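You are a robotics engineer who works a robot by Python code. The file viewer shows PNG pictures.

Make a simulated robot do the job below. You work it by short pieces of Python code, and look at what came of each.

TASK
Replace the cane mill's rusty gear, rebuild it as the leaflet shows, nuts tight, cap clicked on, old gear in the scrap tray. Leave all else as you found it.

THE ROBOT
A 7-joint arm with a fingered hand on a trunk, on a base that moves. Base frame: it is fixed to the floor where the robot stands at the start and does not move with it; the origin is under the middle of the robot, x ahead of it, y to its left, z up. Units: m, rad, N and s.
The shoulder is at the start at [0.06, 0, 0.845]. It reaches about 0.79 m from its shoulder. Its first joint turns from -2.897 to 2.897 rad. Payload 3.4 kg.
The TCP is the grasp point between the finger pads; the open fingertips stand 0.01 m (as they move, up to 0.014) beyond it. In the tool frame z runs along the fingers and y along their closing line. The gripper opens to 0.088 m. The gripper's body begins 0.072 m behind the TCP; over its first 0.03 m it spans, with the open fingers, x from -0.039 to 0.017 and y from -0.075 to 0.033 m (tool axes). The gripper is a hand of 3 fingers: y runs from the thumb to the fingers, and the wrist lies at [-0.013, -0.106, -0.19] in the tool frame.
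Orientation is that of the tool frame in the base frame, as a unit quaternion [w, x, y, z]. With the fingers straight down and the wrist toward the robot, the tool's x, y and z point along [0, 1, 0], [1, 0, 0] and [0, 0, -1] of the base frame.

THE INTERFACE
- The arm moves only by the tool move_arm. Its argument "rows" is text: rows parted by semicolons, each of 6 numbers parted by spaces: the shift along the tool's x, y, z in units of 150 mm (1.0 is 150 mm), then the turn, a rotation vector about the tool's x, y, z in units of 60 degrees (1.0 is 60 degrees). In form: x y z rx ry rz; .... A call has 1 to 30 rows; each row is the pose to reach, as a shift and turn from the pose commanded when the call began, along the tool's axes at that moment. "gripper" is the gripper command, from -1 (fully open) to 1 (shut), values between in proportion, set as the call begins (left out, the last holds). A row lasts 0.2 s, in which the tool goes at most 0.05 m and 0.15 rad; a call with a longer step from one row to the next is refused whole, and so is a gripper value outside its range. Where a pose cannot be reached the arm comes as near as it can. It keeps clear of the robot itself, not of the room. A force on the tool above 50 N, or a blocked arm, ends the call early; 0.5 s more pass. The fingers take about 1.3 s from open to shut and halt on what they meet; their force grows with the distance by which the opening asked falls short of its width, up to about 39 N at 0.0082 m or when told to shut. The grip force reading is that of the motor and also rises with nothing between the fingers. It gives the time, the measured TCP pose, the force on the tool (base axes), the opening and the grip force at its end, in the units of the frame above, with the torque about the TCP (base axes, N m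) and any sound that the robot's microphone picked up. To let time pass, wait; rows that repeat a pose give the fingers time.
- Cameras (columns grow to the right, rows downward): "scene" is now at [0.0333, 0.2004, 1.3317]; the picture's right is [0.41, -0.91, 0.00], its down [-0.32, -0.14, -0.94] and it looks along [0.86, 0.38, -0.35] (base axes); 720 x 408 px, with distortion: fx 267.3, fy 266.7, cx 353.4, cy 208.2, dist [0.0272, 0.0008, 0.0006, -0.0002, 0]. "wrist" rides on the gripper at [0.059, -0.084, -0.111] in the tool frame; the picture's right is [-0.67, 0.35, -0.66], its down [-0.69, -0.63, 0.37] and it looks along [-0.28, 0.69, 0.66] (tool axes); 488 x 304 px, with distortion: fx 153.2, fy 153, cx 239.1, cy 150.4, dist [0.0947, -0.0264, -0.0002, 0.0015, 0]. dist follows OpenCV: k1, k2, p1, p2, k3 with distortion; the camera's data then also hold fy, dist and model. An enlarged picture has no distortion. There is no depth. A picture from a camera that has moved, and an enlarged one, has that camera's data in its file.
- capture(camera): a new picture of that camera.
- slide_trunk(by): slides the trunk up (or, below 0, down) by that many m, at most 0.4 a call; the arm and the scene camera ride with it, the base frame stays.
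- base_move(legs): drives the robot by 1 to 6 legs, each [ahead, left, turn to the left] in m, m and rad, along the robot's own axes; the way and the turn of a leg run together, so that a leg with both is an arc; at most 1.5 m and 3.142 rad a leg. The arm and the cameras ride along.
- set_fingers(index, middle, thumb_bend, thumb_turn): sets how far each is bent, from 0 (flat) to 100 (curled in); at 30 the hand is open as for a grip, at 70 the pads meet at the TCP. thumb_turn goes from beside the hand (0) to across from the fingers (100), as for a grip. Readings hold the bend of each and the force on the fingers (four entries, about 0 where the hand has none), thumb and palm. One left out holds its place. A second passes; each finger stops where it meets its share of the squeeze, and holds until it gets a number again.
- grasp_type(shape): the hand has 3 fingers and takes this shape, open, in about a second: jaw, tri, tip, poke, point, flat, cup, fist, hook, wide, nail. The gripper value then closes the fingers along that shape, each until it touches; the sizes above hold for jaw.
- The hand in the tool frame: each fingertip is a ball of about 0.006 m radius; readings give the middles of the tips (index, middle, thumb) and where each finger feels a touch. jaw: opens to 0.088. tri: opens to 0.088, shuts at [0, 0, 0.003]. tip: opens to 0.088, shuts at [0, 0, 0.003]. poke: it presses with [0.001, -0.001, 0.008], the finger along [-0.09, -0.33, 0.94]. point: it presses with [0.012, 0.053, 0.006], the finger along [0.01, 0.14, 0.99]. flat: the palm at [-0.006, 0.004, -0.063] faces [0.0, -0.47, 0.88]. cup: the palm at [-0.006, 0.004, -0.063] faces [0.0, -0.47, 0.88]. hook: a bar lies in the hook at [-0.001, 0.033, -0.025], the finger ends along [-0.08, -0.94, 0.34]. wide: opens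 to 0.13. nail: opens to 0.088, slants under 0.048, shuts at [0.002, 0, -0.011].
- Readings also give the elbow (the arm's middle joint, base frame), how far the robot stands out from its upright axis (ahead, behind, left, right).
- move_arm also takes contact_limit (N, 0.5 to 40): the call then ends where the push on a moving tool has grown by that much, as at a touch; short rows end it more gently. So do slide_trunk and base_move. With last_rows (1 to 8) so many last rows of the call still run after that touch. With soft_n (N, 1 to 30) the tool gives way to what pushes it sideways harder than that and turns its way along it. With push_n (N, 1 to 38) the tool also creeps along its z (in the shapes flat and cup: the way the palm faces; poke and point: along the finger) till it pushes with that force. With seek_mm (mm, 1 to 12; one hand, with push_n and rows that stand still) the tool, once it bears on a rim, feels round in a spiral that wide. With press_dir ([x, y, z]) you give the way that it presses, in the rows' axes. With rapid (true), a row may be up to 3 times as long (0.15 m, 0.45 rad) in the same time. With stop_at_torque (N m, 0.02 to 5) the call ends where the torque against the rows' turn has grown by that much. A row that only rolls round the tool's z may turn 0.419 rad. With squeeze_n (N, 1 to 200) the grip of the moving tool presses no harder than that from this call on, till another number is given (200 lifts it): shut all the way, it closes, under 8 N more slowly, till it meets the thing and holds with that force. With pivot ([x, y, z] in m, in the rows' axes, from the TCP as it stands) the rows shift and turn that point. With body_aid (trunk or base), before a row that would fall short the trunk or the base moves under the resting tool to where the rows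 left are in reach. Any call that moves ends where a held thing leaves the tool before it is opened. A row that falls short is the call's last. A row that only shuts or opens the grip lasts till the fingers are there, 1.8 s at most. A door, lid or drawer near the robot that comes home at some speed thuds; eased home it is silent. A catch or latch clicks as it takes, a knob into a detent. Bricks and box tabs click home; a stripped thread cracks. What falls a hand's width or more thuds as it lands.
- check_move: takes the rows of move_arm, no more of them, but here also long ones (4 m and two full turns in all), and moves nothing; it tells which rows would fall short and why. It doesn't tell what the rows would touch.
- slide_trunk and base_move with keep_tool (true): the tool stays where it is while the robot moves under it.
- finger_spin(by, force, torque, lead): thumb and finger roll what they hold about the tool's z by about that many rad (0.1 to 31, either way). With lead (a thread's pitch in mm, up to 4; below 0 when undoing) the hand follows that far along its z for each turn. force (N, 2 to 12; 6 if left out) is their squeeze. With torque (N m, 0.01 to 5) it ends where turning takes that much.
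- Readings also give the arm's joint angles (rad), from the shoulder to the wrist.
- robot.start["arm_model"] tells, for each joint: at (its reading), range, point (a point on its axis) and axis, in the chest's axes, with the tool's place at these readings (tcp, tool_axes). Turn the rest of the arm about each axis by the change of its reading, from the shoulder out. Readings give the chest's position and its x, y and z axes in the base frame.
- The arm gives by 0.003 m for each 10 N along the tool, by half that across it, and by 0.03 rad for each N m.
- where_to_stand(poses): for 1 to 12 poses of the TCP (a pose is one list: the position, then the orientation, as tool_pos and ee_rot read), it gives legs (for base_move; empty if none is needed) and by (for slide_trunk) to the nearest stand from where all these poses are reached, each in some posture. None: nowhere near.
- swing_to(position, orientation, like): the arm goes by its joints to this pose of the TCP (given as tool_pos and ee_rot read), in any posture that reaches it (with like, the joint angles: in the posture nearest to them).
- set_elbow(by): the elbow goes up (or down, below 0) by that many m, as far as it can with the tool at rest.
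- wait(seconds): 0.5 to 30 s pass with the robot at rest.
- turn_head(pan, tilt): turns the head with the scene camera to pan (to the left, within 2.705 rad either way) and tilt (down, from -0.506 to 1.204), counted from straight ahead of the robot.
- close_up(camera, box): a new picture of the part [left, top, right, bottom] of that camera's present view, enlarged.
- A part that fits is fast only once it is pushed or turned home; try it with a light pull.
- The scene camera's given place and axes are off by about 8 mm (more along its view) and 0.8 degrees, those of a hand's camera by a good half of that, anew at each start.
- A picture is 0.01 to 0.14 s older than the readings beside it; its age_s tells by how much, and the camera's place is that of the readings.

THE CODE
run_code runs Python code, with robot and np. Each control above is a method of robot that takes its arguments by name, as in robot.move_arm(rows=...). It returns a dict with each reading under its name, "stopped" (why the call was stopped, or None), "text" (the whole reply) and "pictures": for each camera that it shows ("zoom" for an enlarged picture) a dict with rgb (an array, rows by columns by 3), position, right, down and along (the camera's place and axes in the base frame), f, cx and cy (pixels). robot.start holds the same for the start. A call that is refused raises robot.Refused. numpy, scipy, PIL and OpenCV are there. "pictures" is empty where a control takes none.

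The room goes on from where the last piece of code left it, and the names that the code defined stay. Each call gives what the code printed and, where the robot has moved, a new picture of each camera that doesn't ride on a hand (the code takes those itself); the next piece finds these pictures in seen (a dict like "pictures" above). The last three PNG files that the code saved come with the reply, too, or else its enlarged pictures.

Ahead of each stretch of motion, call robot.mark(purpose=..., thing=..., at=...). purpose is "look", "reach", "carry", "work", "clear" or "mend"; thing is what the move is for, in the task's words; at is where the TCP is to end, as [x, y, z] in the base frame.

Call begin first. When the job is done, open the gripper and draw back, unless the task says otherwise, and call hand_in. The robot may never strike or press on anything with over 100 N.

Request:
begin()

```text
The code runs in /workdir/runs/start0.
time_s: 0.0
tool_pos: [0.3672, -0.0919, 1.1771]
ee_rot: [0.001, 0.707, 0.707, -0.001]
force: [1.0, 0.4, -0.4]
ft_torque: [0.02, -0.05, -0.02]
finger_gap: 0.0875
gripper_force: 0.1
shape: jaw
bend: [30.0, 30.0, 30.0, 97.0]
finger forces: [0.1, 0.0, 0.0, 0.0, 0.0, 0.1]
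fingertips: [[0.0039, 0.0488, 0.0017], [-0.0089, 0.0498, 0.003], [-0.0002, -0.0497, 0.0014]]
joint angles: [0.239, 0.148, -0.361, 0.492, 0.414, 1.915, -0.321]
elbow: [0.1259, -0.0257, 1.0988]
trunk travel left (down, up): [-0.318, 0.272]
robot x, y, heading: [-0.0014, -0.001, 0.006]
stands out: [0.431, 0.245, 0.266, 0.236]
chest position: [0.0001, 0.001, 0.8436]
chest axes: [[1.0, 0.0, 0.0005], [0.0, 1.0, -0.0004], [-0.0005, 0.0004, 1.0]]
head pan, tilt: [0.421, 0.356]
at 0 s; pictures: scene
```

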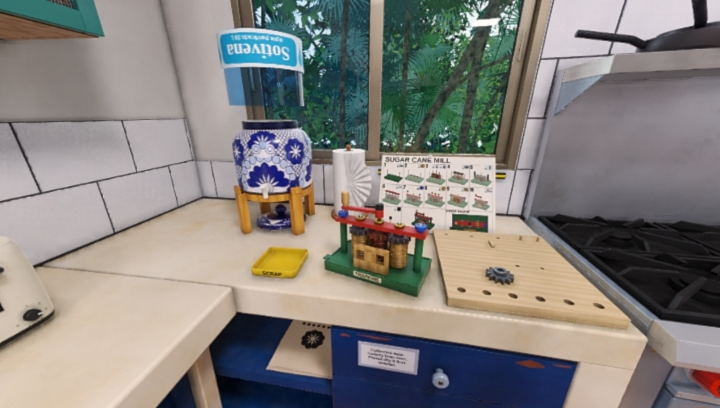

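```python
from PIL import Image
import json
print(robot.start.keys())
print(robot.start['arm_model'])
p=robot.start['pictures']
for k,v in p.items(): print(k,{a:b for a,b in v.items() if a!='rgb'})
def cu(cam,box,name):
    r=robot.close_up(camera=cam,box=box)
    z=r['pictures']['zoom']
    Image.fromarray(z['rgb']).save(name)
    return z
z1=cu('scene',[375,145,505,240],'a.png')
z2=cu('scene',[315,185,445,305],'b.png')
z3=cu('scene',[425,220,640,340],'c.png')
print({a:b for a,b in z1.items() if a!='rgb'}, z1['rgb'].shape)
```

```text
dict_keys(['stopped', 'text', 'time_s', 'tool_pos', 'ee_rot', 'force', 'ft_torque', 'finger_gap', 'gripper_force', 'shape', 'bend', 'finger forces', 'fingertips', 'joint angles', 'elbow', 'trunk travel left (down, up)', 'robot x, y, heading', 'stands out', 'chest position', 'chest axes', 'head pan, tilt', 'pictures', 'arm_model'])
{'at': [0.23946, 0.14853, -0.36076, 0.49148, 0.41399, 1.91428, -0.32132], 'range': [[-2.86234, 2.86234], [-1.46608, 2.05949], [-2.56563, 2.56563], [0.03491, 2.56563], [-2.86234, 2.86234], [-2.00713, 2.00713], [-3.00197, 3.00197]], 'point': [[0.0604, -0.0003, -0.1532], [0.0604, -0.0003, 0.0003], [0.0717, -0.0031, 0.0776], [0.1259, -0.0288, 0.253], [0.1545, -0.0419, 0.3534], [0.2627, -0.1046, 0.5237], [0.3047, -0.1046, 0.4677]], 'axis': [[-0.0005, 0.0004, -1.0], [0.2371, 0.9715, 0.0003], [0.1443, -0.0355, 0.9889], [0.561, 0.8262, -0.0522], [0.5119, -0.2966, 0.8062], [0.2518, 0.9491, 0.1893], [0.601, -0.0001, -0.7992]], 'slides': [False, False, False, False, False, False, False], 'tcp': [0.3684, -0.0919, 0.3337], 'tool_axes': [[-0.0007, 1.0, -0.0006], [1.0, 0.0007, -0.001], [-0.001, -0.0006, -1.0]]}
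scene {'position': array([0.0333, 0.2004, 1.3317]), 'right': array([ 4.076e-01, -9.132e-01,  6.000e-04]), 'down': array([-0.3178, -0.1424, -0.9374]), 'along': array([ 0.8561,  0.3819, -0.3482]), 'f': 267.3, 'cx': 353.4, 'cy': 208.2, 'fy': 266.7, 'dist': array([ 0.0272,  0.0008,  0.0006, -0.0002,  0.    ]), 'model': 'radial', 'age_s': 0.033}
wrist {'position': array([ 0.283 , -0.0328,  1.2888]), 'right': array([ 0.347 , -0.6691,  0.6573]), 'down': array([-0.6291, -0.6857, -0.3659]), 'along': array([ 0.6956, -0.2865, -0.6589]), 'f': 153.2, 'cx': 239.1, 'cy': 150.4, 'fy': 153.0, 'dist': array([ 0.0947, -0.0264, -0.0002,  0.0015,  0.    ]), 'model': 'radial', 'age_s': 0.031}
{'position': array([0.0333, 0.2004, 1.3317]), 'right': array([ 4.076e-01, -9.132e-01,  6.000e-04]), 'down': array([-0.3178, -0.1424, -0.9374]), 'along': array([ 0.8561,  0.3819, -0.3482]), 'f': 1155.9, 'cx': -11.8, 'cy': 273.5, 'age_s': 0.033} (411, 720, 3)
at 0 s; pictures: a.png, b.png, c.png
```

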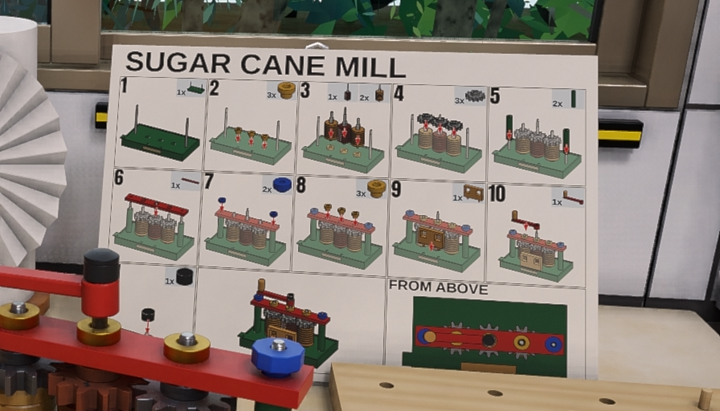

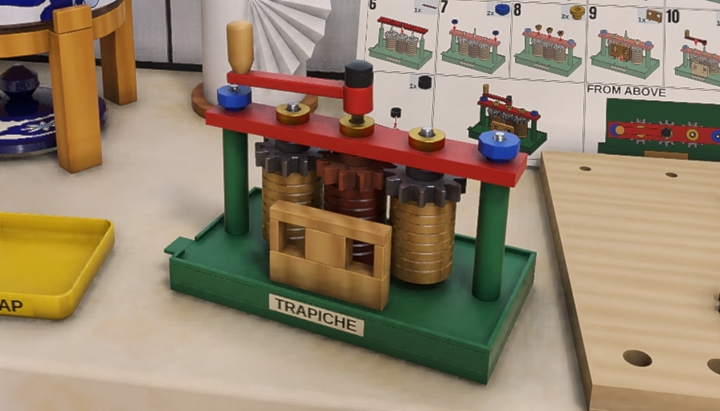

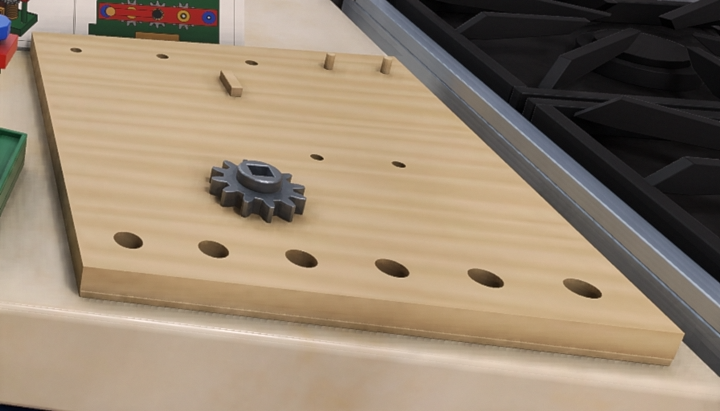

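```python
z1=cu('scene',[380,160,442,208],'a.png')
z2=cu('scene',[436,160,498,208],'b.png')
z3=cu('scene',[395,200,498,240],'c.png')
```

```text
at 0 s; pictures: a.png, b.png, c.png
```

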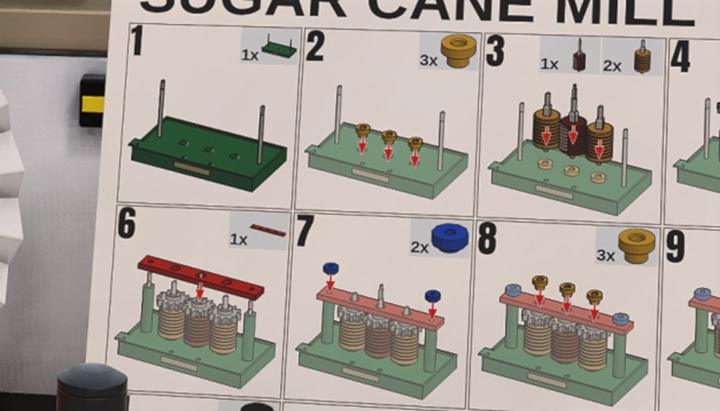

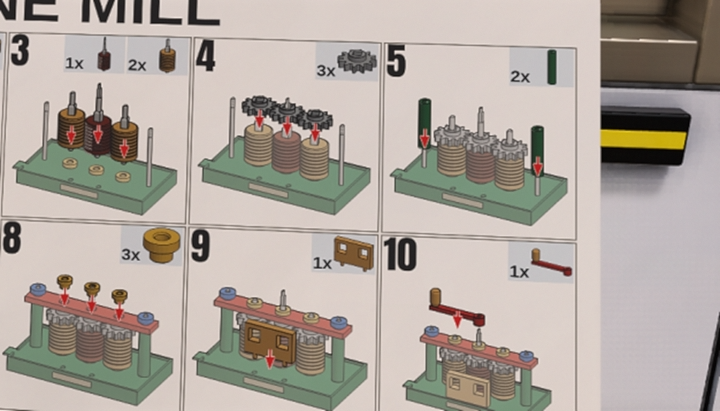

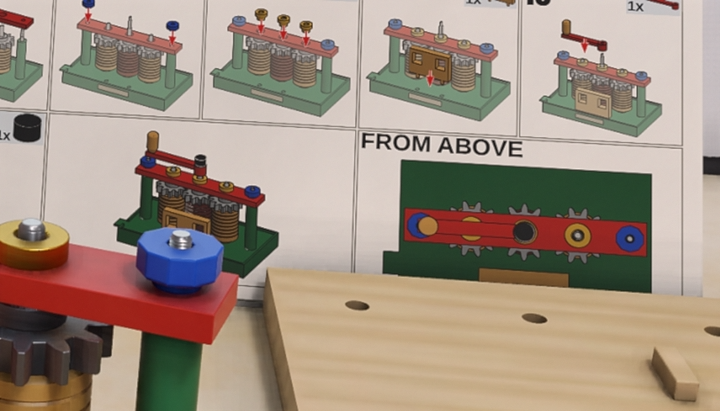

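```python
z1=cu('scene',[330,185,400,250],'a.png')
z2=cu('scene',[375,200,440,265],'b.png')
z3=cu('scene',[345,330,470,400],'c.png')
```

```text
at 0 s; pictures: a.png, b.png, c.png
```

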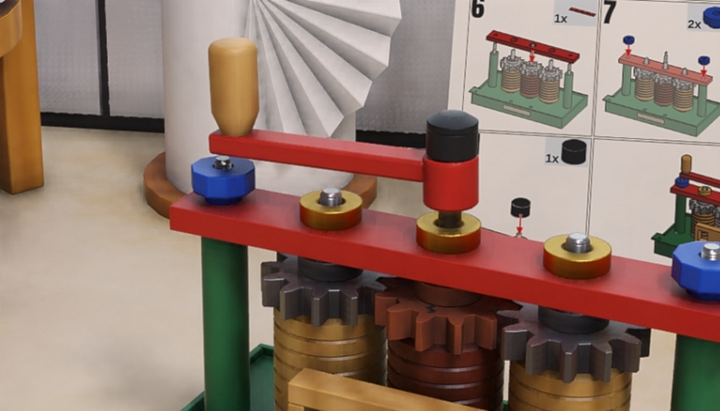

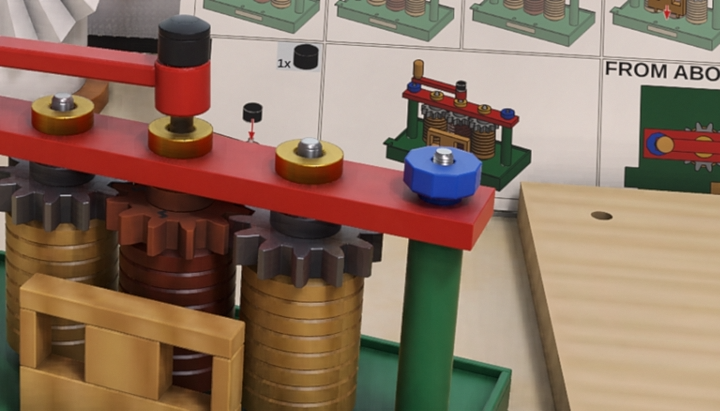

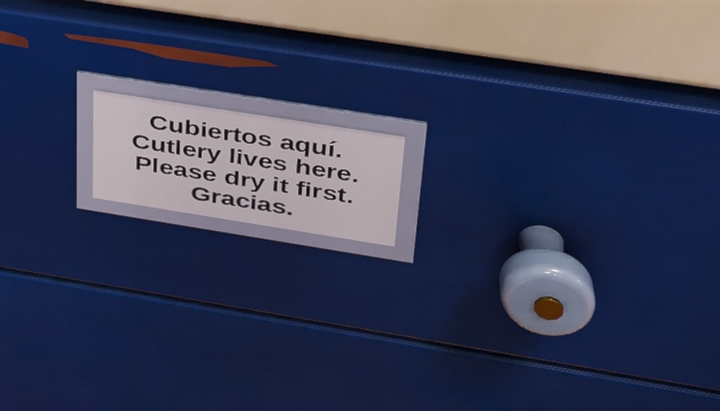

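```python
r=robot.capture(camera='wrist')
w0=r['pictures']['wrist']
Image.fromarray(w0['rgb']).resize((976,608),Image.LANCZOS).save('a.png')
r=robot.capture(camera='scene')
s0=r['pictures']['scene']
Image.fromarray(s0['rgb']).resize((1440,816),Image.LANCZOS).save('b.png')
print(r['text'])
```

```text
taken
at 0 s; pictures: a.png, b.png
```

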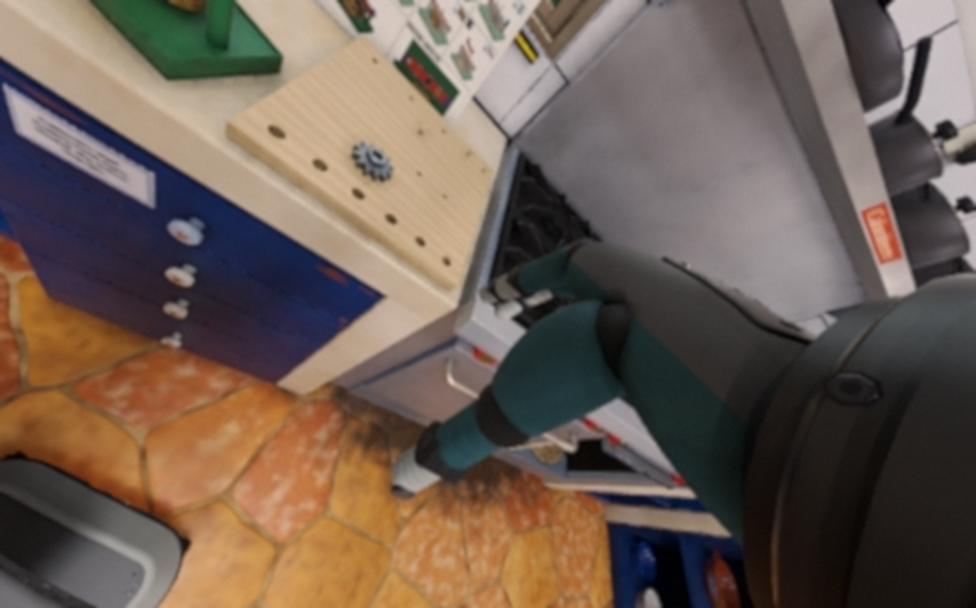

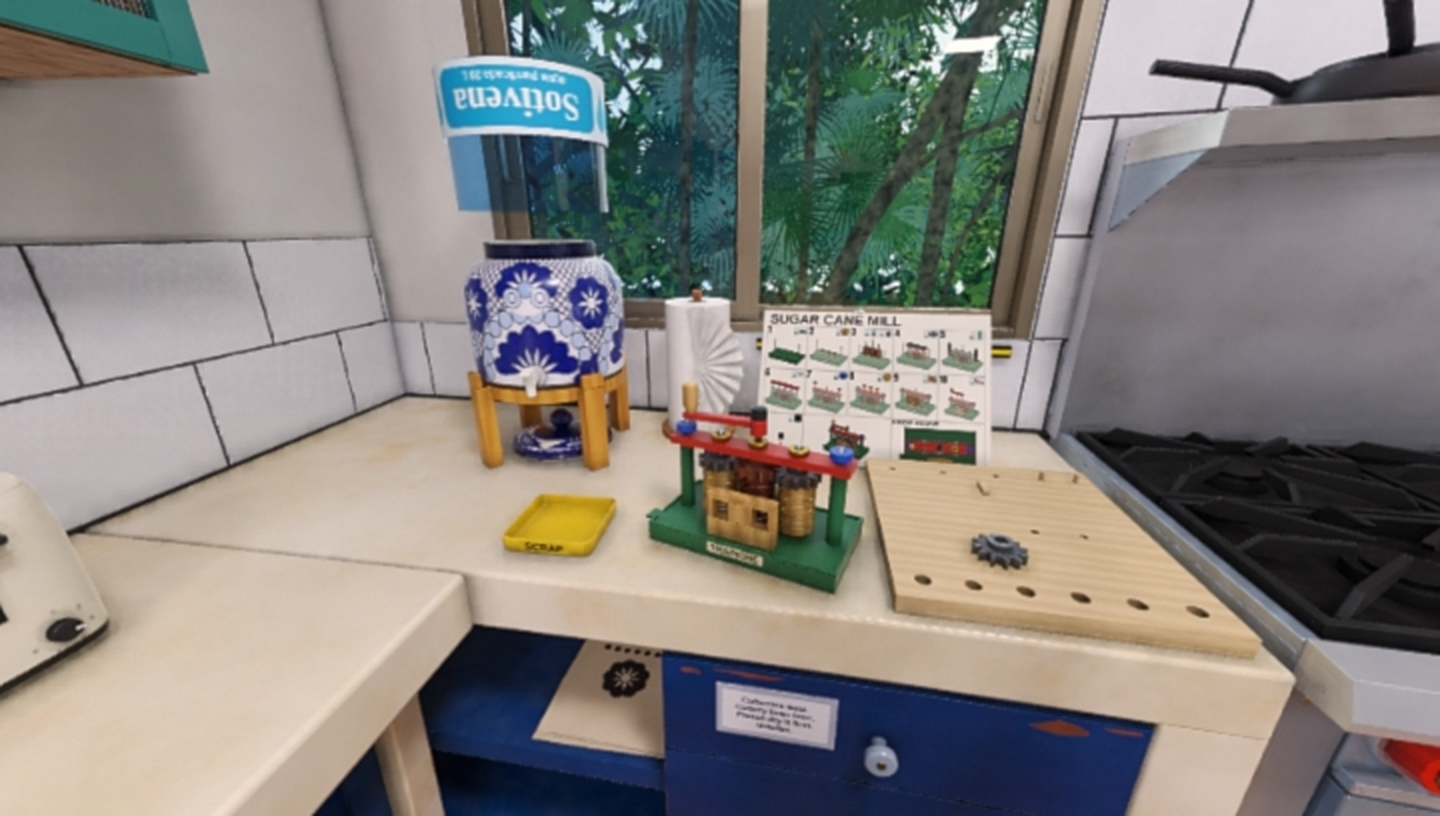

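```python
import cv2
from scipy.spatial.transform import Rotation as Rot
def ray(P,u,v):
    if 'dist' in P and P['dist'] is not None:
        K=np.array([[P['f'],0,P['cx']],[0,P.get('fy',P['f']),P['cy']],[0,0,1]])
        x,y=cv2.undistortPointsIter(np.array([[[u,v]]],float),K,np.array(P['dist'],float),None,None,(3,100,1e-9))[0,0]
    else:
        x=(u-P['cx'])/P['f']; y=(v-P['cy'])/P['f']
    d=x*np.array(P['right'])+y*np.array(P['down'])+np.array(P['along'])
    return np.array(P['position'],float),d/np.linalg.norm(d)
def onz(P,u,v,z):
    o,d=ray(P,u,v); return o+d*(z-o[2])/d[2]
def proj(P,X):
    X=np.array(X,float)-P['position']
    x=X@P['right']/(X@P['along']); y=X@P['down']/(X@P['along'])
    if 'dist' in P and P['dist'] is not None:
        k1,k2,p1,p2,k3=P['dist']; r2=x*x+y*y; s=1+k1*r2+k2*r2*r2+k3*r2**3
        x,y=x*s+2*p1*x*y+p2*(r2+2*x*x), y*s+p1*(r2+2*y*y)+2*p2*x*y
    return np.array([P['f']*x+P['cx'],P.get('fy',P['f'])*y+P['cy']])
def tri(*obs):
    A=np.zeros((3,3));b=np.zeros(3);R=[]
    for P,u,v in obs:
        o,d=ray(P,u,v);M=np.eye(3)-np.outer(d,d);A+=M;b+=M@o;R.append((o,M))
    X=np.linalg.solve(A,b)
    return X,[round(float(np.linalg.norm(M@(X-o))),4) for o,M in R]
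np.set_printoptions(precision=4,suppress=True,linewidth=160)
wz1=cu('wrist',[105,10,260,160],'a.png')
wz2=cu('wrist',[30,0,160,70],'b.png')
sz3=cu('scene',[425,220,640,340],'c.png')
print(wz1['rgb'].shape,wz2['rgb'].shape)
```

```text
(308, 488, 3) (308, 488, 3)
at 0 s; pictures: a.png, b.png, c.png
```

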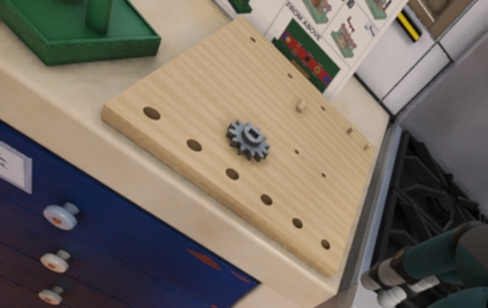

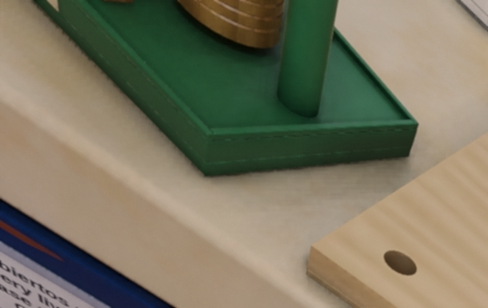

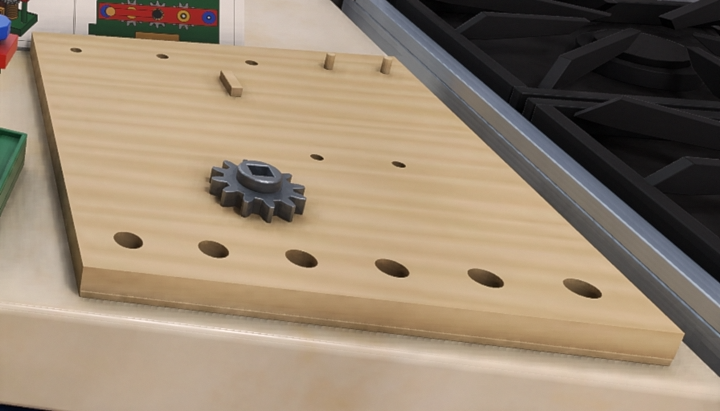

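```python
sz2=cu('scene',[315,185,445,305],'b.png')
hs=[(128,240),(213,249),(301,259),(392,268),(485,278),(582,288)]
hw=[(151.5,113),(194,145),(233,174),(266.5,200),(297.5,223),(325.5,244.5)]
for a,b in zip(hs,hw): print(tri((sz3,*a),(wz1,*b)))
print('h1',tri((sz3,128,240),(wz2,400,263)))
print('small',tri((sz3,317,157),(wz1,296.5,152)),tri((sz3,398,164),(wz1,323.5,175)))
print('back',tri((sz3,76,50),(wz1,253,39)),tri((sz3,162,56),(wz1,290,75)))
print('base FR bottom',tri((sz2,487,383),(wz2,205,175)))
print('base FR top',tri((sz2,489,349),(wz2,208,133)))
print('base BR top',tri((sz2,536,253),(wz2,417,122)))
print('board FL top',tri((sz3,83,267),(wz2,311,247)))
print('board FL bot',tri((sz3,80,296),(wz2,307,274)))
```

```text
(array([0.6305, 0.1802, 0.9174]), [0.0049, 0.0049])
(array([0.6453, 0.125 , 0.9161]), [0.0054, 0.0054])
(array([0.6628, 0.0686, 0.9128]), [0.0057, 0.0057])
(array([0.6749, 0.0126, 0.9136]), [0.0068, 0.0068])
(array([ 0.6902, -0.0437,  0.9124]), [0.0072, 0.0072])
(array([ 0.7027, -0.1001,  0.913 ]), [0.0081, 0.0081])
h1 (array([0.6305, 0.18  , 0.9171]), [0.0051, 0.0051])
small (array([0.8237, 0.0429, 0.908 ]), [0.0056, 0.0056]) (array([ 0.8426, -0.0181,  0.9057]), [0.006, 0.006])
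back (array([0.9598, 0.251 , 0.9086]), [0.0019, 0.0019]) (array([0.9852, 0.1683, 0.9064]), [0.0024, 0.0024])
base FR bottom (array([0.585 , 0.2753, 0.8983]), [0.0048, 0.0048])
base FR top (array([0.5874, 0.277 , 0.926 ]), [0.0041, 0.0041])
base BR top (array([0.7415, 0.2686, 0.9221]), [0.003, 0.003])
board FL top (array([0.5862, 0.2058, 0.9177]), [0.0053, 0.0053])
board FL bot (array([0.5863, 0.205 , 0.8941]), [0.0051, 0.0051])
at 0 s; pictures: b.png
```

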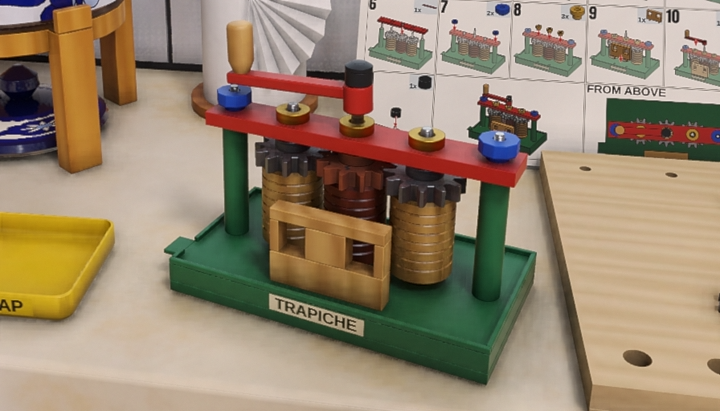

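```python
zc=0.898
for n,uv in dict(FL=(171,289),FR=(487,383)).items(): print(n,onz(sz2,*uv,zc))
for n,uv in dict(FLt=(170,258),FRt=(489,349),BRt=(536,253),postL=(236,230),postR=(486,294)).items(): print(n,onz(sz2,*uv,zc+0.027))
for z in [1.04,1.05,1.06,1.07]:
    print(z,onz(sz2,234,90,z),onz(sz2,499,139,z))
for n,uv in dict(trayFL=(252,275),trayFR=(295,279),trayBR=(308,254)).items(): print(n,onz(s0,*uv,zc))
for n,uv in dict(edge1=(233,287),edge2=(645,337),inner=(232,286),left=(0,368),left2=(40,267)).items(): print(n,onz(s0,*uv,zc))
for n,uv in dict(bFL=(83,267),bFR=(684,333),bBL=(33,32),bBR=(394,56),gear=(258,185)).items(): print(n,onz(sz3,*uv,zc+0.02))
```

```text
FL [0.6045 0.5453 0.898 ]
FR [0.5924 0.2781 0.898 ]
FLt [0.6088 0.5476 0.925 ]
FRt [0.595  0.2795 0.925 ]
BRt [0.742  0.2696 0.925 ]
postL [0.6733 0.5177 0.925 ]
postR [0.6634 0.2956 0.925 ]
1.04 [0.7141 0.5381 1.04  ] [0.7029 0.3031 1.04  ]
1.05 [0.6907 0.5265 1.05  ] [0.6799 0.2996 1.05  ]
1.06 [0.6674 0.5149 1.06  ] [0.657 0.296 1.06 ]
1.07 [0.6441 0.5033 1.07  ] [0.634  0.2925 1.07  ]
trayFL [0.498  0.7154 0.898 ]
trayFR [0.5304 0.5954 0.898 ]
trayBR [0.6575 0.637  0.898 ]
edge1 [0.4378 0.7212 0.898 ]
edge2 [ 0.663  -0.1566  0.898 ]
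inner [0.4398 0.7269 0.898 ]
left [0.1149 0.9124 0.898 ]
left2 [0.2937 1.2964 0.898 ]
bFL [0.5937 0.2084 0.918 ]
bFR [ 0.6807 -0.1377  0.918 ]
bBL [0.9707 0.2975 0.918 ]
bBR [ 1.0607 -0.0445  0.918 ]
gear [0.751 0.094 0.918]
at 0 s; pictures: none, as the robot has not moved
```

```python
from scipy.optimize import least_squares
AM=robot.start['arm_model']
q0=np.array(AM['at']);PT=np.array(AM['point']);AX=np.array(AM['axis']);AX/=np.linalg.norm(AX,axis=1)[:,None];RG=np.array(AM['range'])
T0p=np.array(AM['tcp']);T0R=np.array(AM['tool_axes']).T
def fk(q,full=False):
    R=np.eye(3);t=np.zeros(3);pts=[]
    for i in range(7):
        pts.append(R@PT[i]+t)
        Ri=Rot.from_rotvec(AX[i]*(q[i]-q0[i])).as_matrix()
        ti=PT[i]-Ri@PT[i]
        t=R@ti+t;R=R@Ri
    if full: return R@T0p+t,R@T0R,pts
    return R@T0p+t,R@T0R
def Rdown(yaw):
    return Rot.from_euler('z',yaw).as_matrix()@np.array([[0,1,0],[1,0,0],[0,0,-1.]])
def quat(R):
    x,y,z,w=Rot.from_matrix(R).as_quat();return [w,x,y,z]
def Rq(q): return Rot.from_quat([q[1],q[2],q[3],q[0]]).as_matrix()
def ik(p,R,qi=q0):
    def f(q):
        a,b=fk(q)
        return np.r_[(a-p)*10,Rot.from_matrix(b@R.T).as_rotvec()*2,0.01*(q-qi)]
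    s=least_squares(f,np.clip(qi,RG[:,0]+.051,RG[:,1]-.051),bounds=(RG[:,0]+.05,RG[:,1]-.05))
    return s.x,np.linalg.norm(s.fun[:6])
def test(bx,by,h,cz,poses):
    Rb=Rot.from_euler('z',h).as_matrix()
    for n,p,yaw in poses:
        q,e=ik(Rb.T@(np.array(p)-[bx,by,cz]),Rb.T@Rdown(yaw))
        print(' ',n,np.round(q,2),round(e,3),'elbow z',round(fk(q,1)[2][3][2]+cz,2))
poses=[('cap',[.668,.407,1.09],-.045),('capup',[.668,.407,1.17],-.045),('nutL',[.673,.518,1.05],-.045),('nutR',[.663,.296,1.05],-.045),('gear',[.668,.407,1.02],-.045),
('tray',[.58,.66,.92],0.4),('new',[.751,.094,.935],-.045),('new-',[.751,.094,.935],-.6),('hole1',[.63,.18,.925],-.045),('hole3',[.66,.07,.925],-.045),('ridge',[.88,.12,.93],.25)]
for bx,by,h,cz in [(.16,.28,.0,1.0),(.16,.28,.0,1.1),(.20,.25,.25,1.05)]:
    print(bx,by,h,cz,'edge dist',.6036-(bx*.968+by*.249));test(bx,by,h,cz,poses)
print(robot.where_to_stand(poses=[list(p)+quat(Rdown(y)) for n,p,y in poses]))
print(onz(sz3,230,85,.92))
```

```text
0.16 0.28 0.0 1.0 edge dist 0.379
  cap [-0.29  0.06  0.05  1.55 -0.29  0.94  0.48] 0.0 elbow z 1.26
  capup [-0.36  0.13 -0.02  1.21 -0.24  1.21  0.4 ] 0.0 elbow z 1.25
  nutL [-0.67  0.27 -0.1   1.41 -0.41  0.95  0.78] 0.0 elbow z 1.24
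  nutR [-0.04 -0.04 -0.02  1.79 -0.06  0.75  0.1 ] 0.0 elbow z 1.26
  gear [-0.31  0.07  0.03  1.76 -0.35  0.73  0.57] 0.0 elbow z 1.26
  tray [-1.11  0.41 -0.28  1.67 -0.36  0.53  0.75] 0.0 elbow z 1.23
  new [ 0.26  0.55 -0.24  1.4   0.59  0.66 -0.75] 0.0 elbow z 1.2
  new- [-0.14  0.58 -0.61  1.45  0.25  0.57  0.14] 0.0 elbow z 1.2
  hole1 [ 0.12  0.04 -0.23  2.12  0.49  0.4  -0.7 ] 0.0 elbow z 1.26
  hole3 [ 0.35  0.31 -0.27  1.78  0.74  0.6  -1.06] 0.0 elbow z 1.24
  ridge [ 0.32  1.25 -0.14  0.24  0.53  1.05 -0.68] 0.212 elbow z 1.05
0.16 0.28 0.0 1.1 edge dist 0.379
  cap [-0.35  0.09 -0.01  1.83 -0.38  0.64  0.62] 0.0 elbow z 1.36
  capup [-0.29  0.06  0.05  1.62 -0.3   0.88  0.51] 0.0 elbow z 1.36
  nutL [-0.81  0.35 -0.27  1.65 -0.45  0.66  0.91] 0.0 elbow z 1.33
  nutR [-0.13  0.05 -0.11  2.02 -0.09  0.43  0.14] 0.0 elbow z 1.36
  gear [-0.57  0.19 -0.25  1.96 -0.44  0.43  0.74] 0.0 elbow z 1.35
  tray [-1.44  0.71 -0.69  1.74  0.31  0.26  0.32] 0.0 elbow z 1.28
  new [ 0.39  0.7  -0.05  1.49  0.67  0.42 -0.92] 0.0 elbow z 1.28
  new- [-0.13  0.75 -0.59  1.55  0.47  0.34  0.  ] 0.0 elbow z 1.27
  hole1 [ 0.92  0.34  0.61  2.2   0.32  0.04 -0.66] 0.001 elbow z 1.34
  hole3 [ 0.52  0.5  -0.07  1.86  1.06  0.39 -1.45] 0.0 elbow z 1.31
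  ridge [ 0.32  1.41 -0.14  0.24  0.57  0.93 -0.76] 0.136 elbow z 1.11
0.2 0.25 0.25 1.05 edge dist 0.34775
  cap [-0.08 -0.05  0.08  1.84 -0.38  0.8   0.65] 0.0 elbow z 1.31
  capup [-0.1  -0.05  0.07  1.57 -0.31  1.04  0.54] 0.0 elbow z 1.31
  nutL [-0.52  0.21 -0.11  1.66 -0.53  0.83  0.99] 0.0 elbow z 1.3
  nutR [ 0.17 -0.15 -0.    2.07 -0.14  0.59  0.21] 0.0 elbow z 1.31
  gear [-0.15  0.    0.02  2.   -0.5   0.6   0.8 ] 0.0 elbow z 1.31
  tray [-1.36  0.58 -0.78  1.77  0.08  0.39  0.57] 0.0 elbow z 1.26
  new [ 0.48  0.48 -0.25  1.69  0.77  0.49 -0.97] 0.0 elbow z 1.27
  new- [-0.04  0.54 -0.72  1.74  0.38  0.37  0.04] 0.0 elbow z 1.26
  hole1 [ 0.24  0.01 -0.34  2.35  0.84  0.24 -1.06] 0.001 elbow z 1.31
  hole3 [ 0.52  0.28 -0.36  2.02  1.02  0.49 -1.39] 0.0 elbow z 1.29
  ridge [ 0.51  1.05 -0.19  0.74  0.65  0.88 -0.86] 0.0 elbow z 1.15
{'stopped': None, 'text': 'legs: [[0.225, 0.225, 0.0]]\nby: 0.2', 'legs': [[0.225, 0.225, 0.0]], 'by': 0.2, 'pictures': {}}
[0.9201 0.1093 0.92  ]
at 0 s; pictures: scene
```

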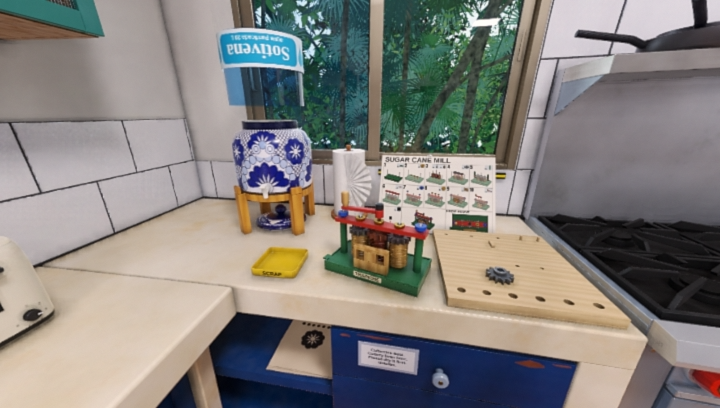

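```python
th=0.2
V=np.array([[np.sin(th)/th,-(1-np.cos(th))/th],[(1-np.cos(th))/th,np.sin(th)/th]])
a,l=np.linalg.solve(V,[0.185,0.27])
robot.mark(purpose='reach',thing='cap of the cane mill',at=[0.668,0.407,1.09])
r=robot.slide_trunk(by=0.15);print(r['text'])
r=robot.base_move(legs=[[float(a),float(l),th]]);print(r['text'])
r=robot.turn_head(pan=-0.35,tilt=0.72);print(r['text'])
last=r
w1=robot.capture(camera='wrist')['pictures']['wrist']
Image.fromarray(w1['rgb']).resize((976,608),Image.LANCZOS).save('a.png')
```

```text
time_s: 2.3
tool_pos: [0.3669, -0.0902, 1.3275]
ee_rot: [0.001, 0.707, 0.707, -0.001]
force: [-0.4, 0.2, 0.3]
ft_torque: [0.0, 0.01, -0.02]
finger_gap: 0.0876
gripper_force: 0.0
shape: jaw
bend: [30.0, 30.0, 30.0, 97.0]
finger forces: [0.0, 0.1, 0.0, 0.0, 0.0, 0.0]
fingertips: [[0.0039, 0.0488, 0.0017], [-0.0089, 0.0498, 0.003], [-0.0002, -0.0497, 0.0014]]
joint angles: [0.229, 0.147, -0.375, 0.497, 0.417, 1.913, -0.325]
elbow: [0.1269, -0.0287, 1.2506]
trunk travel left (down, up): [-0.468, 0.122]
robot x, y, heading: [-0.0014, -0.001, 0.006]
stands out: [0.431, 0.245, 0.266, 0.237]
chest position: [-0.0004, 0.0007, 0.9954]
chest axes: [[1.0, 0.0, 0.0005], [0.0, 1.0, -0.0004], [-0.0005, 0.0004, 1.0]]
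head pan, tilt: [0.421, 0.356]
time_s: 4.8
tool_pos: [0.5628, 0.257, 1.327]
ee_rot: [0.001, 0.632, 0.775, 0.0]
force: [-0.5, -0.7, 0.4]
ft_torque: [0.02, -0.02, -0.01]
finger_gap: 0.0876
gripper_force: 0.0
shape: jaw
bend: [30.0, 30.0, 30.0, 97.0]
finger forces: [0.0, 0.0, 0.0, 0.0, 0.0, 0.0]
fingertips: [[0.0039, 0.0488, 0.0017], [-0.0089, 0.0498, 0.003], [-0.0002, -0.0497, 0.0014]]
joint angles: [0.229, 0.147, -0.375, 0.494, 0.417, 1.913, -0.323]
elbow: [0.3126, 0.2702, 1.2495]
trunk travel left (down, up): [-0.468, 0.122]
robot x, y, heading: [0.1884, 0.2731, 0.2]
stands out: [0.431, 0.28, 0.275, 0.269]
chest position: [0.1855, 0.273, 0.9931]
chest axes: [[0.9797, 0.2003, 0.0005], [-0.2003, 0.9797, -0.0004], [-0.0006, 0.0003, 1.0]]
head pan, tilt: [0.421, 0.356]
time_s: 6.3
tool_pos: [0.563, 0.2567, 1.3269]
ee_rot: [0.001, 0.632, 0.775, 0.0]
force: [0.4, -0.3, -0.2]
ft_torque: [0.0, 0.01, 0.02]
finger_gap: 0.0876
gripper_force: 0.1
shape: jaw
bend: [30.0, 30.0, 30.0, 97.0]
finger forces: [0.0, 0.1, 0.0, 0.0, 0.0, 0.0]
fingertips: [[0.0039, 0.0488, 0.0017], [-0.0089, 0.0498, 0.003], [-0.0002, -0.0497, 0.0014]]
joint angles: [0.23, 0.148, -0.375, 0.492, 0.419, 1.913, -0.323]
elbow: [0.3126, 0.2702, 1.2495]
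trunk travel left (down, up): [-0.468, 0.122]
robot x, y, heading: [0.1883, 0.2729, 0.2]
stands out: [0.431, 0.28, 0.275, 0.269]
chest position: [0.1854, 0.2729, 0.9931]
chest axes: [[0.9797, 0.2003, 0.0005], [-0.2003, 0.9797, -0.0004], [-0.0006, 0.0003, 1.0]]
head pan, tilt: [-0.349, 0.719]
at 6 s; pictures: scene, a.png
```

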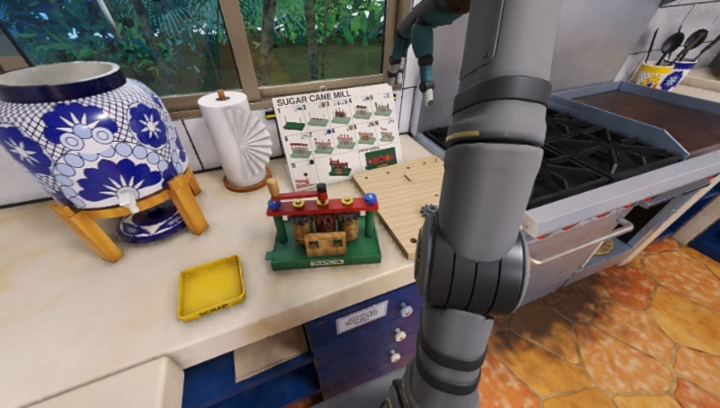

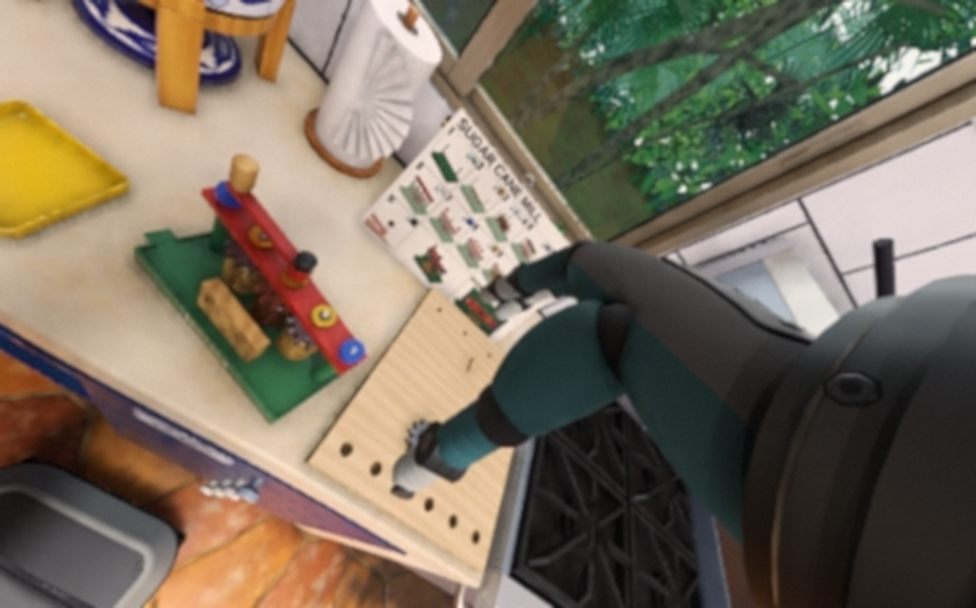

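```python
s1=robot.capture(camera='scene')['pictures']['scene']
S1=cu('scene',[258,172,388,275],'a.png')
S1b=cu('scene',[262,172,382,232],'b.png')
W1=cu('wrist',[62,70,192,215],'c.png')
for P in (S1,S1b,W1): print({a:b for a,b in P.items() if a!='rgb'})
```

```text
{'position': array([0.1854, 0.4027, 1.4459]), 'right': array([-0.1463, -0.9892,  0.0002]), 'down': array([-0.6518,  0.0963, -0.7523]), 'along': array([ 0.7442, -0.1102, -0.6588]), 'f': 1066.7, 'cx': 480.5, 'cy': 144.8, 'age_s': 0.054}
{'position': array([0.1854, 0.4027, 1.4459]), 'right': array([-0.1463, -0.9892,  0.0002]), 'down': array([-0.6518,  0.0963, -0.7523]), 'along': array([ 0.7442, -0.1102, -0.6588]), 'f': 1608.0, 'cx': 548.0, 'cy': 243.1, 'age_s': 0.054}
{'position': array([0.4698, 0.2966, 1.4375]), 'right': array([ 0.4759, -0.5852,  0.6565]), 'down': array([-0.4785, -0.7986, -0.3651]), 'along': array([ 0.738 , -0.1404, -0.66  ]), 'f': 333.9, 'cx': 474.3, 'cy': 170.2, 'age_s': 0.052}
at 6 s; pictures: a.png, b.png, c.png
```

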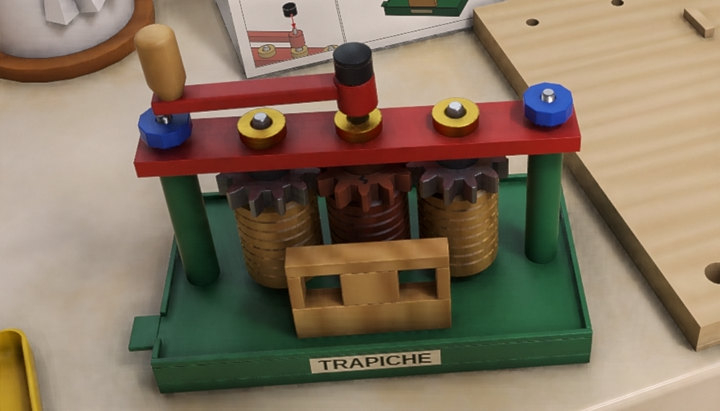

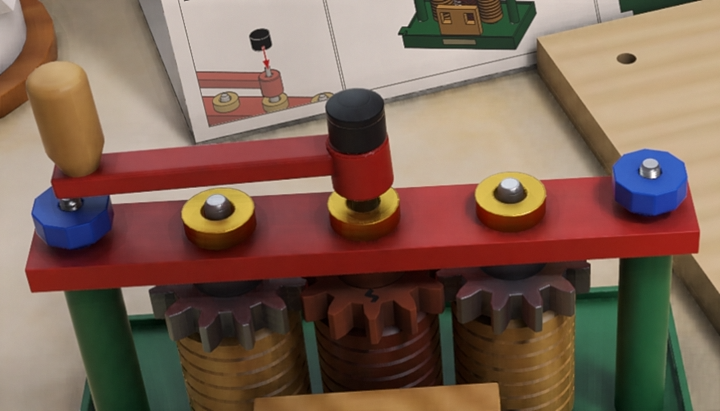

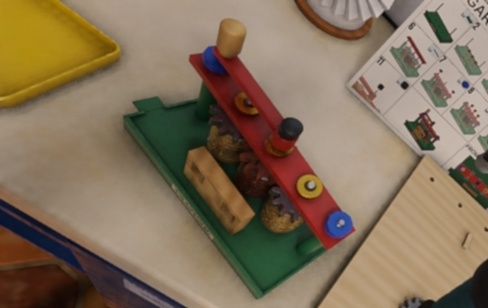

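```python
SZ={'scene':(720,408),'wrist':(488,304)}
def lookat(pos,target,up=(0,0,1)):
    a=np.array(target,float)-pos;a/=np.linalg.norm(a)
    r=np.cross(a,up);r/=np.linalg.norm(r);d=np.cross(a,r)
    return r,d,a
def view(cam,target,half,W=1000,H=750,name=None,up=(0,0,1),gamma=1.0):
    P=robot.capture(camera=cam)['pictures'][cam]
    pos=np.array(P['position']);r,d,a=lookat(pos,target,up)
    dist=np.linalg.norm(np.array(target)-pos);f=W/2*dist/half
    Vw=dict(position=pos,right=r,down=d,along=a,f=f,cx=(W-1)/2,cy=(H-1)/2,cam=cam,
            Rc=np.array([P['right'],P['down'],P['along']]).T)
    uu,vv=np.meshgrid(np.arange(W),np.arange(H))
    D=((uu-Vw['cx'])/f)[...,None]*r+((vv-Vw['cy'])/f)[...,None]*d+a
    Dc=D@Vw['Rc'];x=Dc[...,0]/Dc[...,2];y=Dc[...,1]/Dc[...,2]
    k1,k2,p1,p2,k3=P['dist'];r2=np.minimum(x*x+y*y,3);s=1+k1*r2+k2*r2*r2
    U=P['f']*x*s+P['cx'];Vv=P['fy']*y*s+P['cy']
    w,h=SZ[cam]
    out=cv2.remap(P['rgb'],U.astype('f4'),Vv.astype('f4'),cv2.INTER_LINEAR)
    best=np.full((H,W),-1.0)
    zoom=min(6,max(1.5,f/P['f']*1.1))
    tw,thh=w/zoom,h/zoom
    ok=(U>=0)&(U<w)&(Vv>=0)&(Vv<h)&(Dc[...,2]>0)
    if ok.any():
      u0,u1,v0,v1=U[ok].min(),U[ok].max(),Vv[ok].min(),Vv[ok].max()
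      nx=max(1,int(np.ceil((u1-u0)/(tw*.85))));ny=max(1,int(np.ceil((v1-v0)/(thh*.85))))
      for i in range(nx):
        for j in range(ny):
            cu_=u0+(i+.5)*(u1-u0)/nx;cv_=v0+(j+.5)*(v1-v0)/ny
            l=int(np.clip(cu_-tw/2,0,w-tw));t=int(np.clip(cv_-thh/2,0,h-thh))
            if not (ok&(U>l)&(U<l+tw)&(Vv>t)&(Vv<t+thh)).any(): continue
            Z=robot.close_up(camera=cam,box=[l,t,int(l+tw),int(t+thh)])['pictures']['zoom']
            zu=Z['f']*x+Z['cx'];zv=Z['f']*y+Z['cy'];hh,ww=Z['rgb'].shape[:2]
            m=np.minimum(np.minimum(zu,ww-1-zu),np.minimum(zv,hh-1-zv))
            sel=(m>0)&(m>best)&(Dc[...,2]>0)
            im=cv2.remap(Z['rgb'],zu.astype('f4'),zv.astype('f4'),cv2.INTER_CUBIC)
            out[sel]=im[sel];best[sel]=m[sel]
    if gamma!=1: out=(255*(out/255.)**gamma).astype('u1')
    Vw['rgb']=out
    if name: Image.fromarray(out).save(name)
    return Vw
VS1=view('scene',[.668,.407,1.0],.16,W=1200,H=900,name='a.png',gamma=.8)
VW1=view('wrist',[.668,.407,1.0],.16,W=1200,H=900,name='b.png',gamma=.8)
```

```text
at 6 s; pictures: a.png, b.png
```

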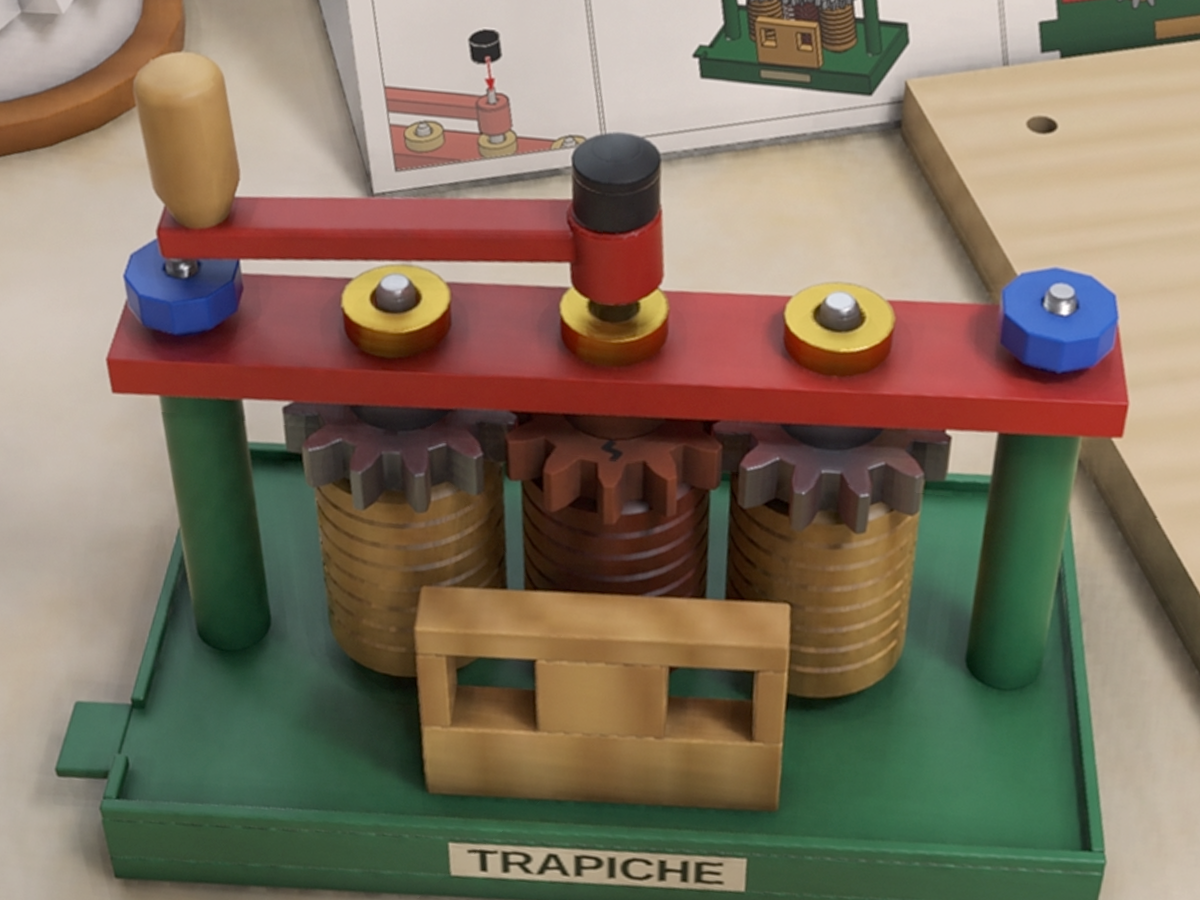

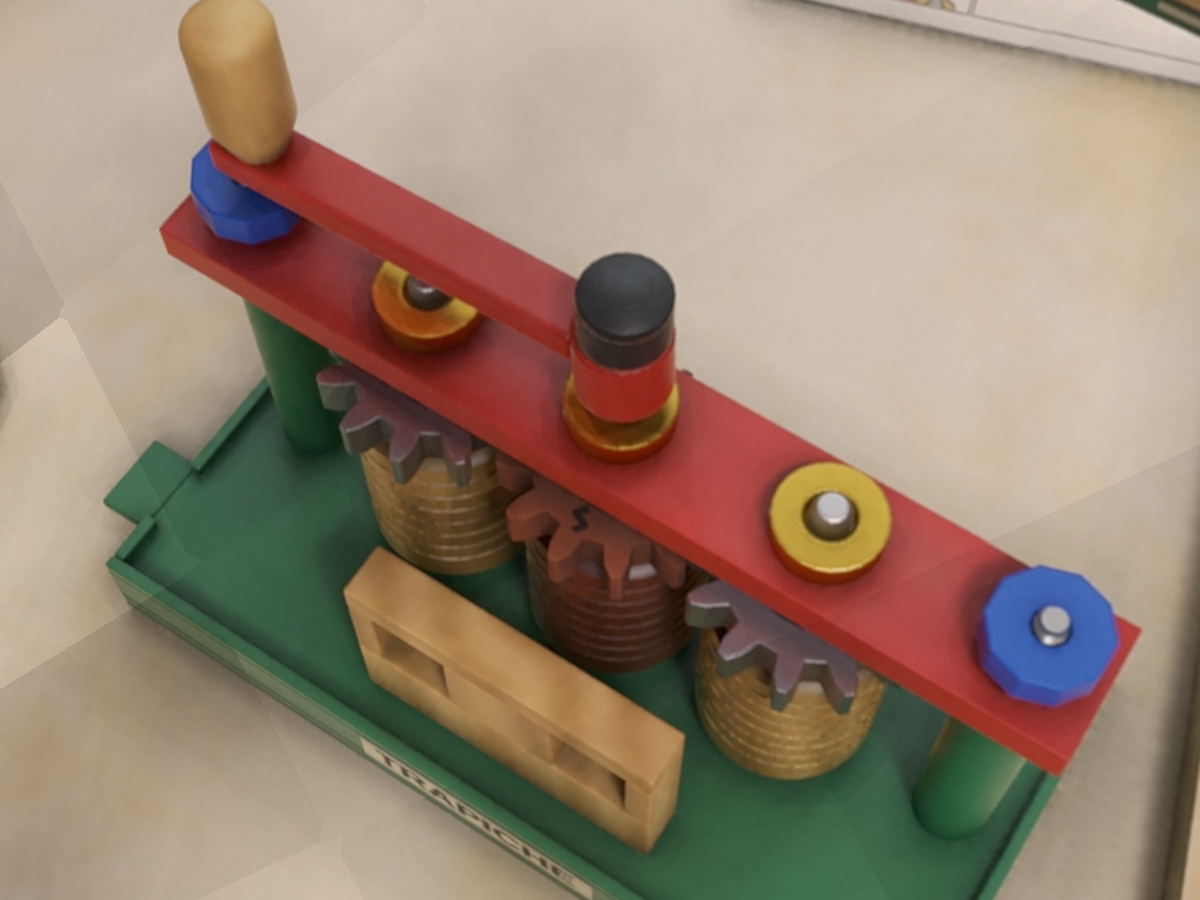

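```python
def pose(r): return np.array(r['tool_pos']),Rq(r['ee_rot'])
print(last['tool_pos'],last['ee_rot'],last['fingertips'])
p,R=pose(last)
def mark_pts(Vw,pts,name,rad=None,col=(255,0,255)):
    im=Vw['rgb'].copy()
    for X in pts:
        u,v=proj(Vw,X);cv2.drawMarker(im,(int(round(u)),int(round(v))),col,cv2.MARKER_CROSS,12,1)
        if rad: cv2.circle(im,(int(round(u)),int(round(v))),int(Vw['f']*rad/np.linalg.norm(X-Vw['position'])),col,1)
    Image.fromarray(im).save(name)
tips=[p+R@np.array(t) for t in last['fingertips']]
VSf=view('scene',p+[0,0,.01],.07,gamma=.7);mark_pts(VSf,tips,'a.png',.006)
VWf=view('wrist',p+R@[0,-.02,0],.08,gamma=.7);mark_pts(VWf,tips,'b.png',.006)
VWb1=view('wrist',[.70,.12,.92],.2,W=1200,H=900,name='c.png')
```

```text
[0.563, 0.2567, 1.3269] [0.001, 0.632, 0.775, 0.0] [[0.0039, 0.0488, 0.0017], [-0.0089, 0.0498, 0.003], [-0.0002, -0.0497, 0.0014]]
at 6 s; pictures: a.png, b.png, c.png
```

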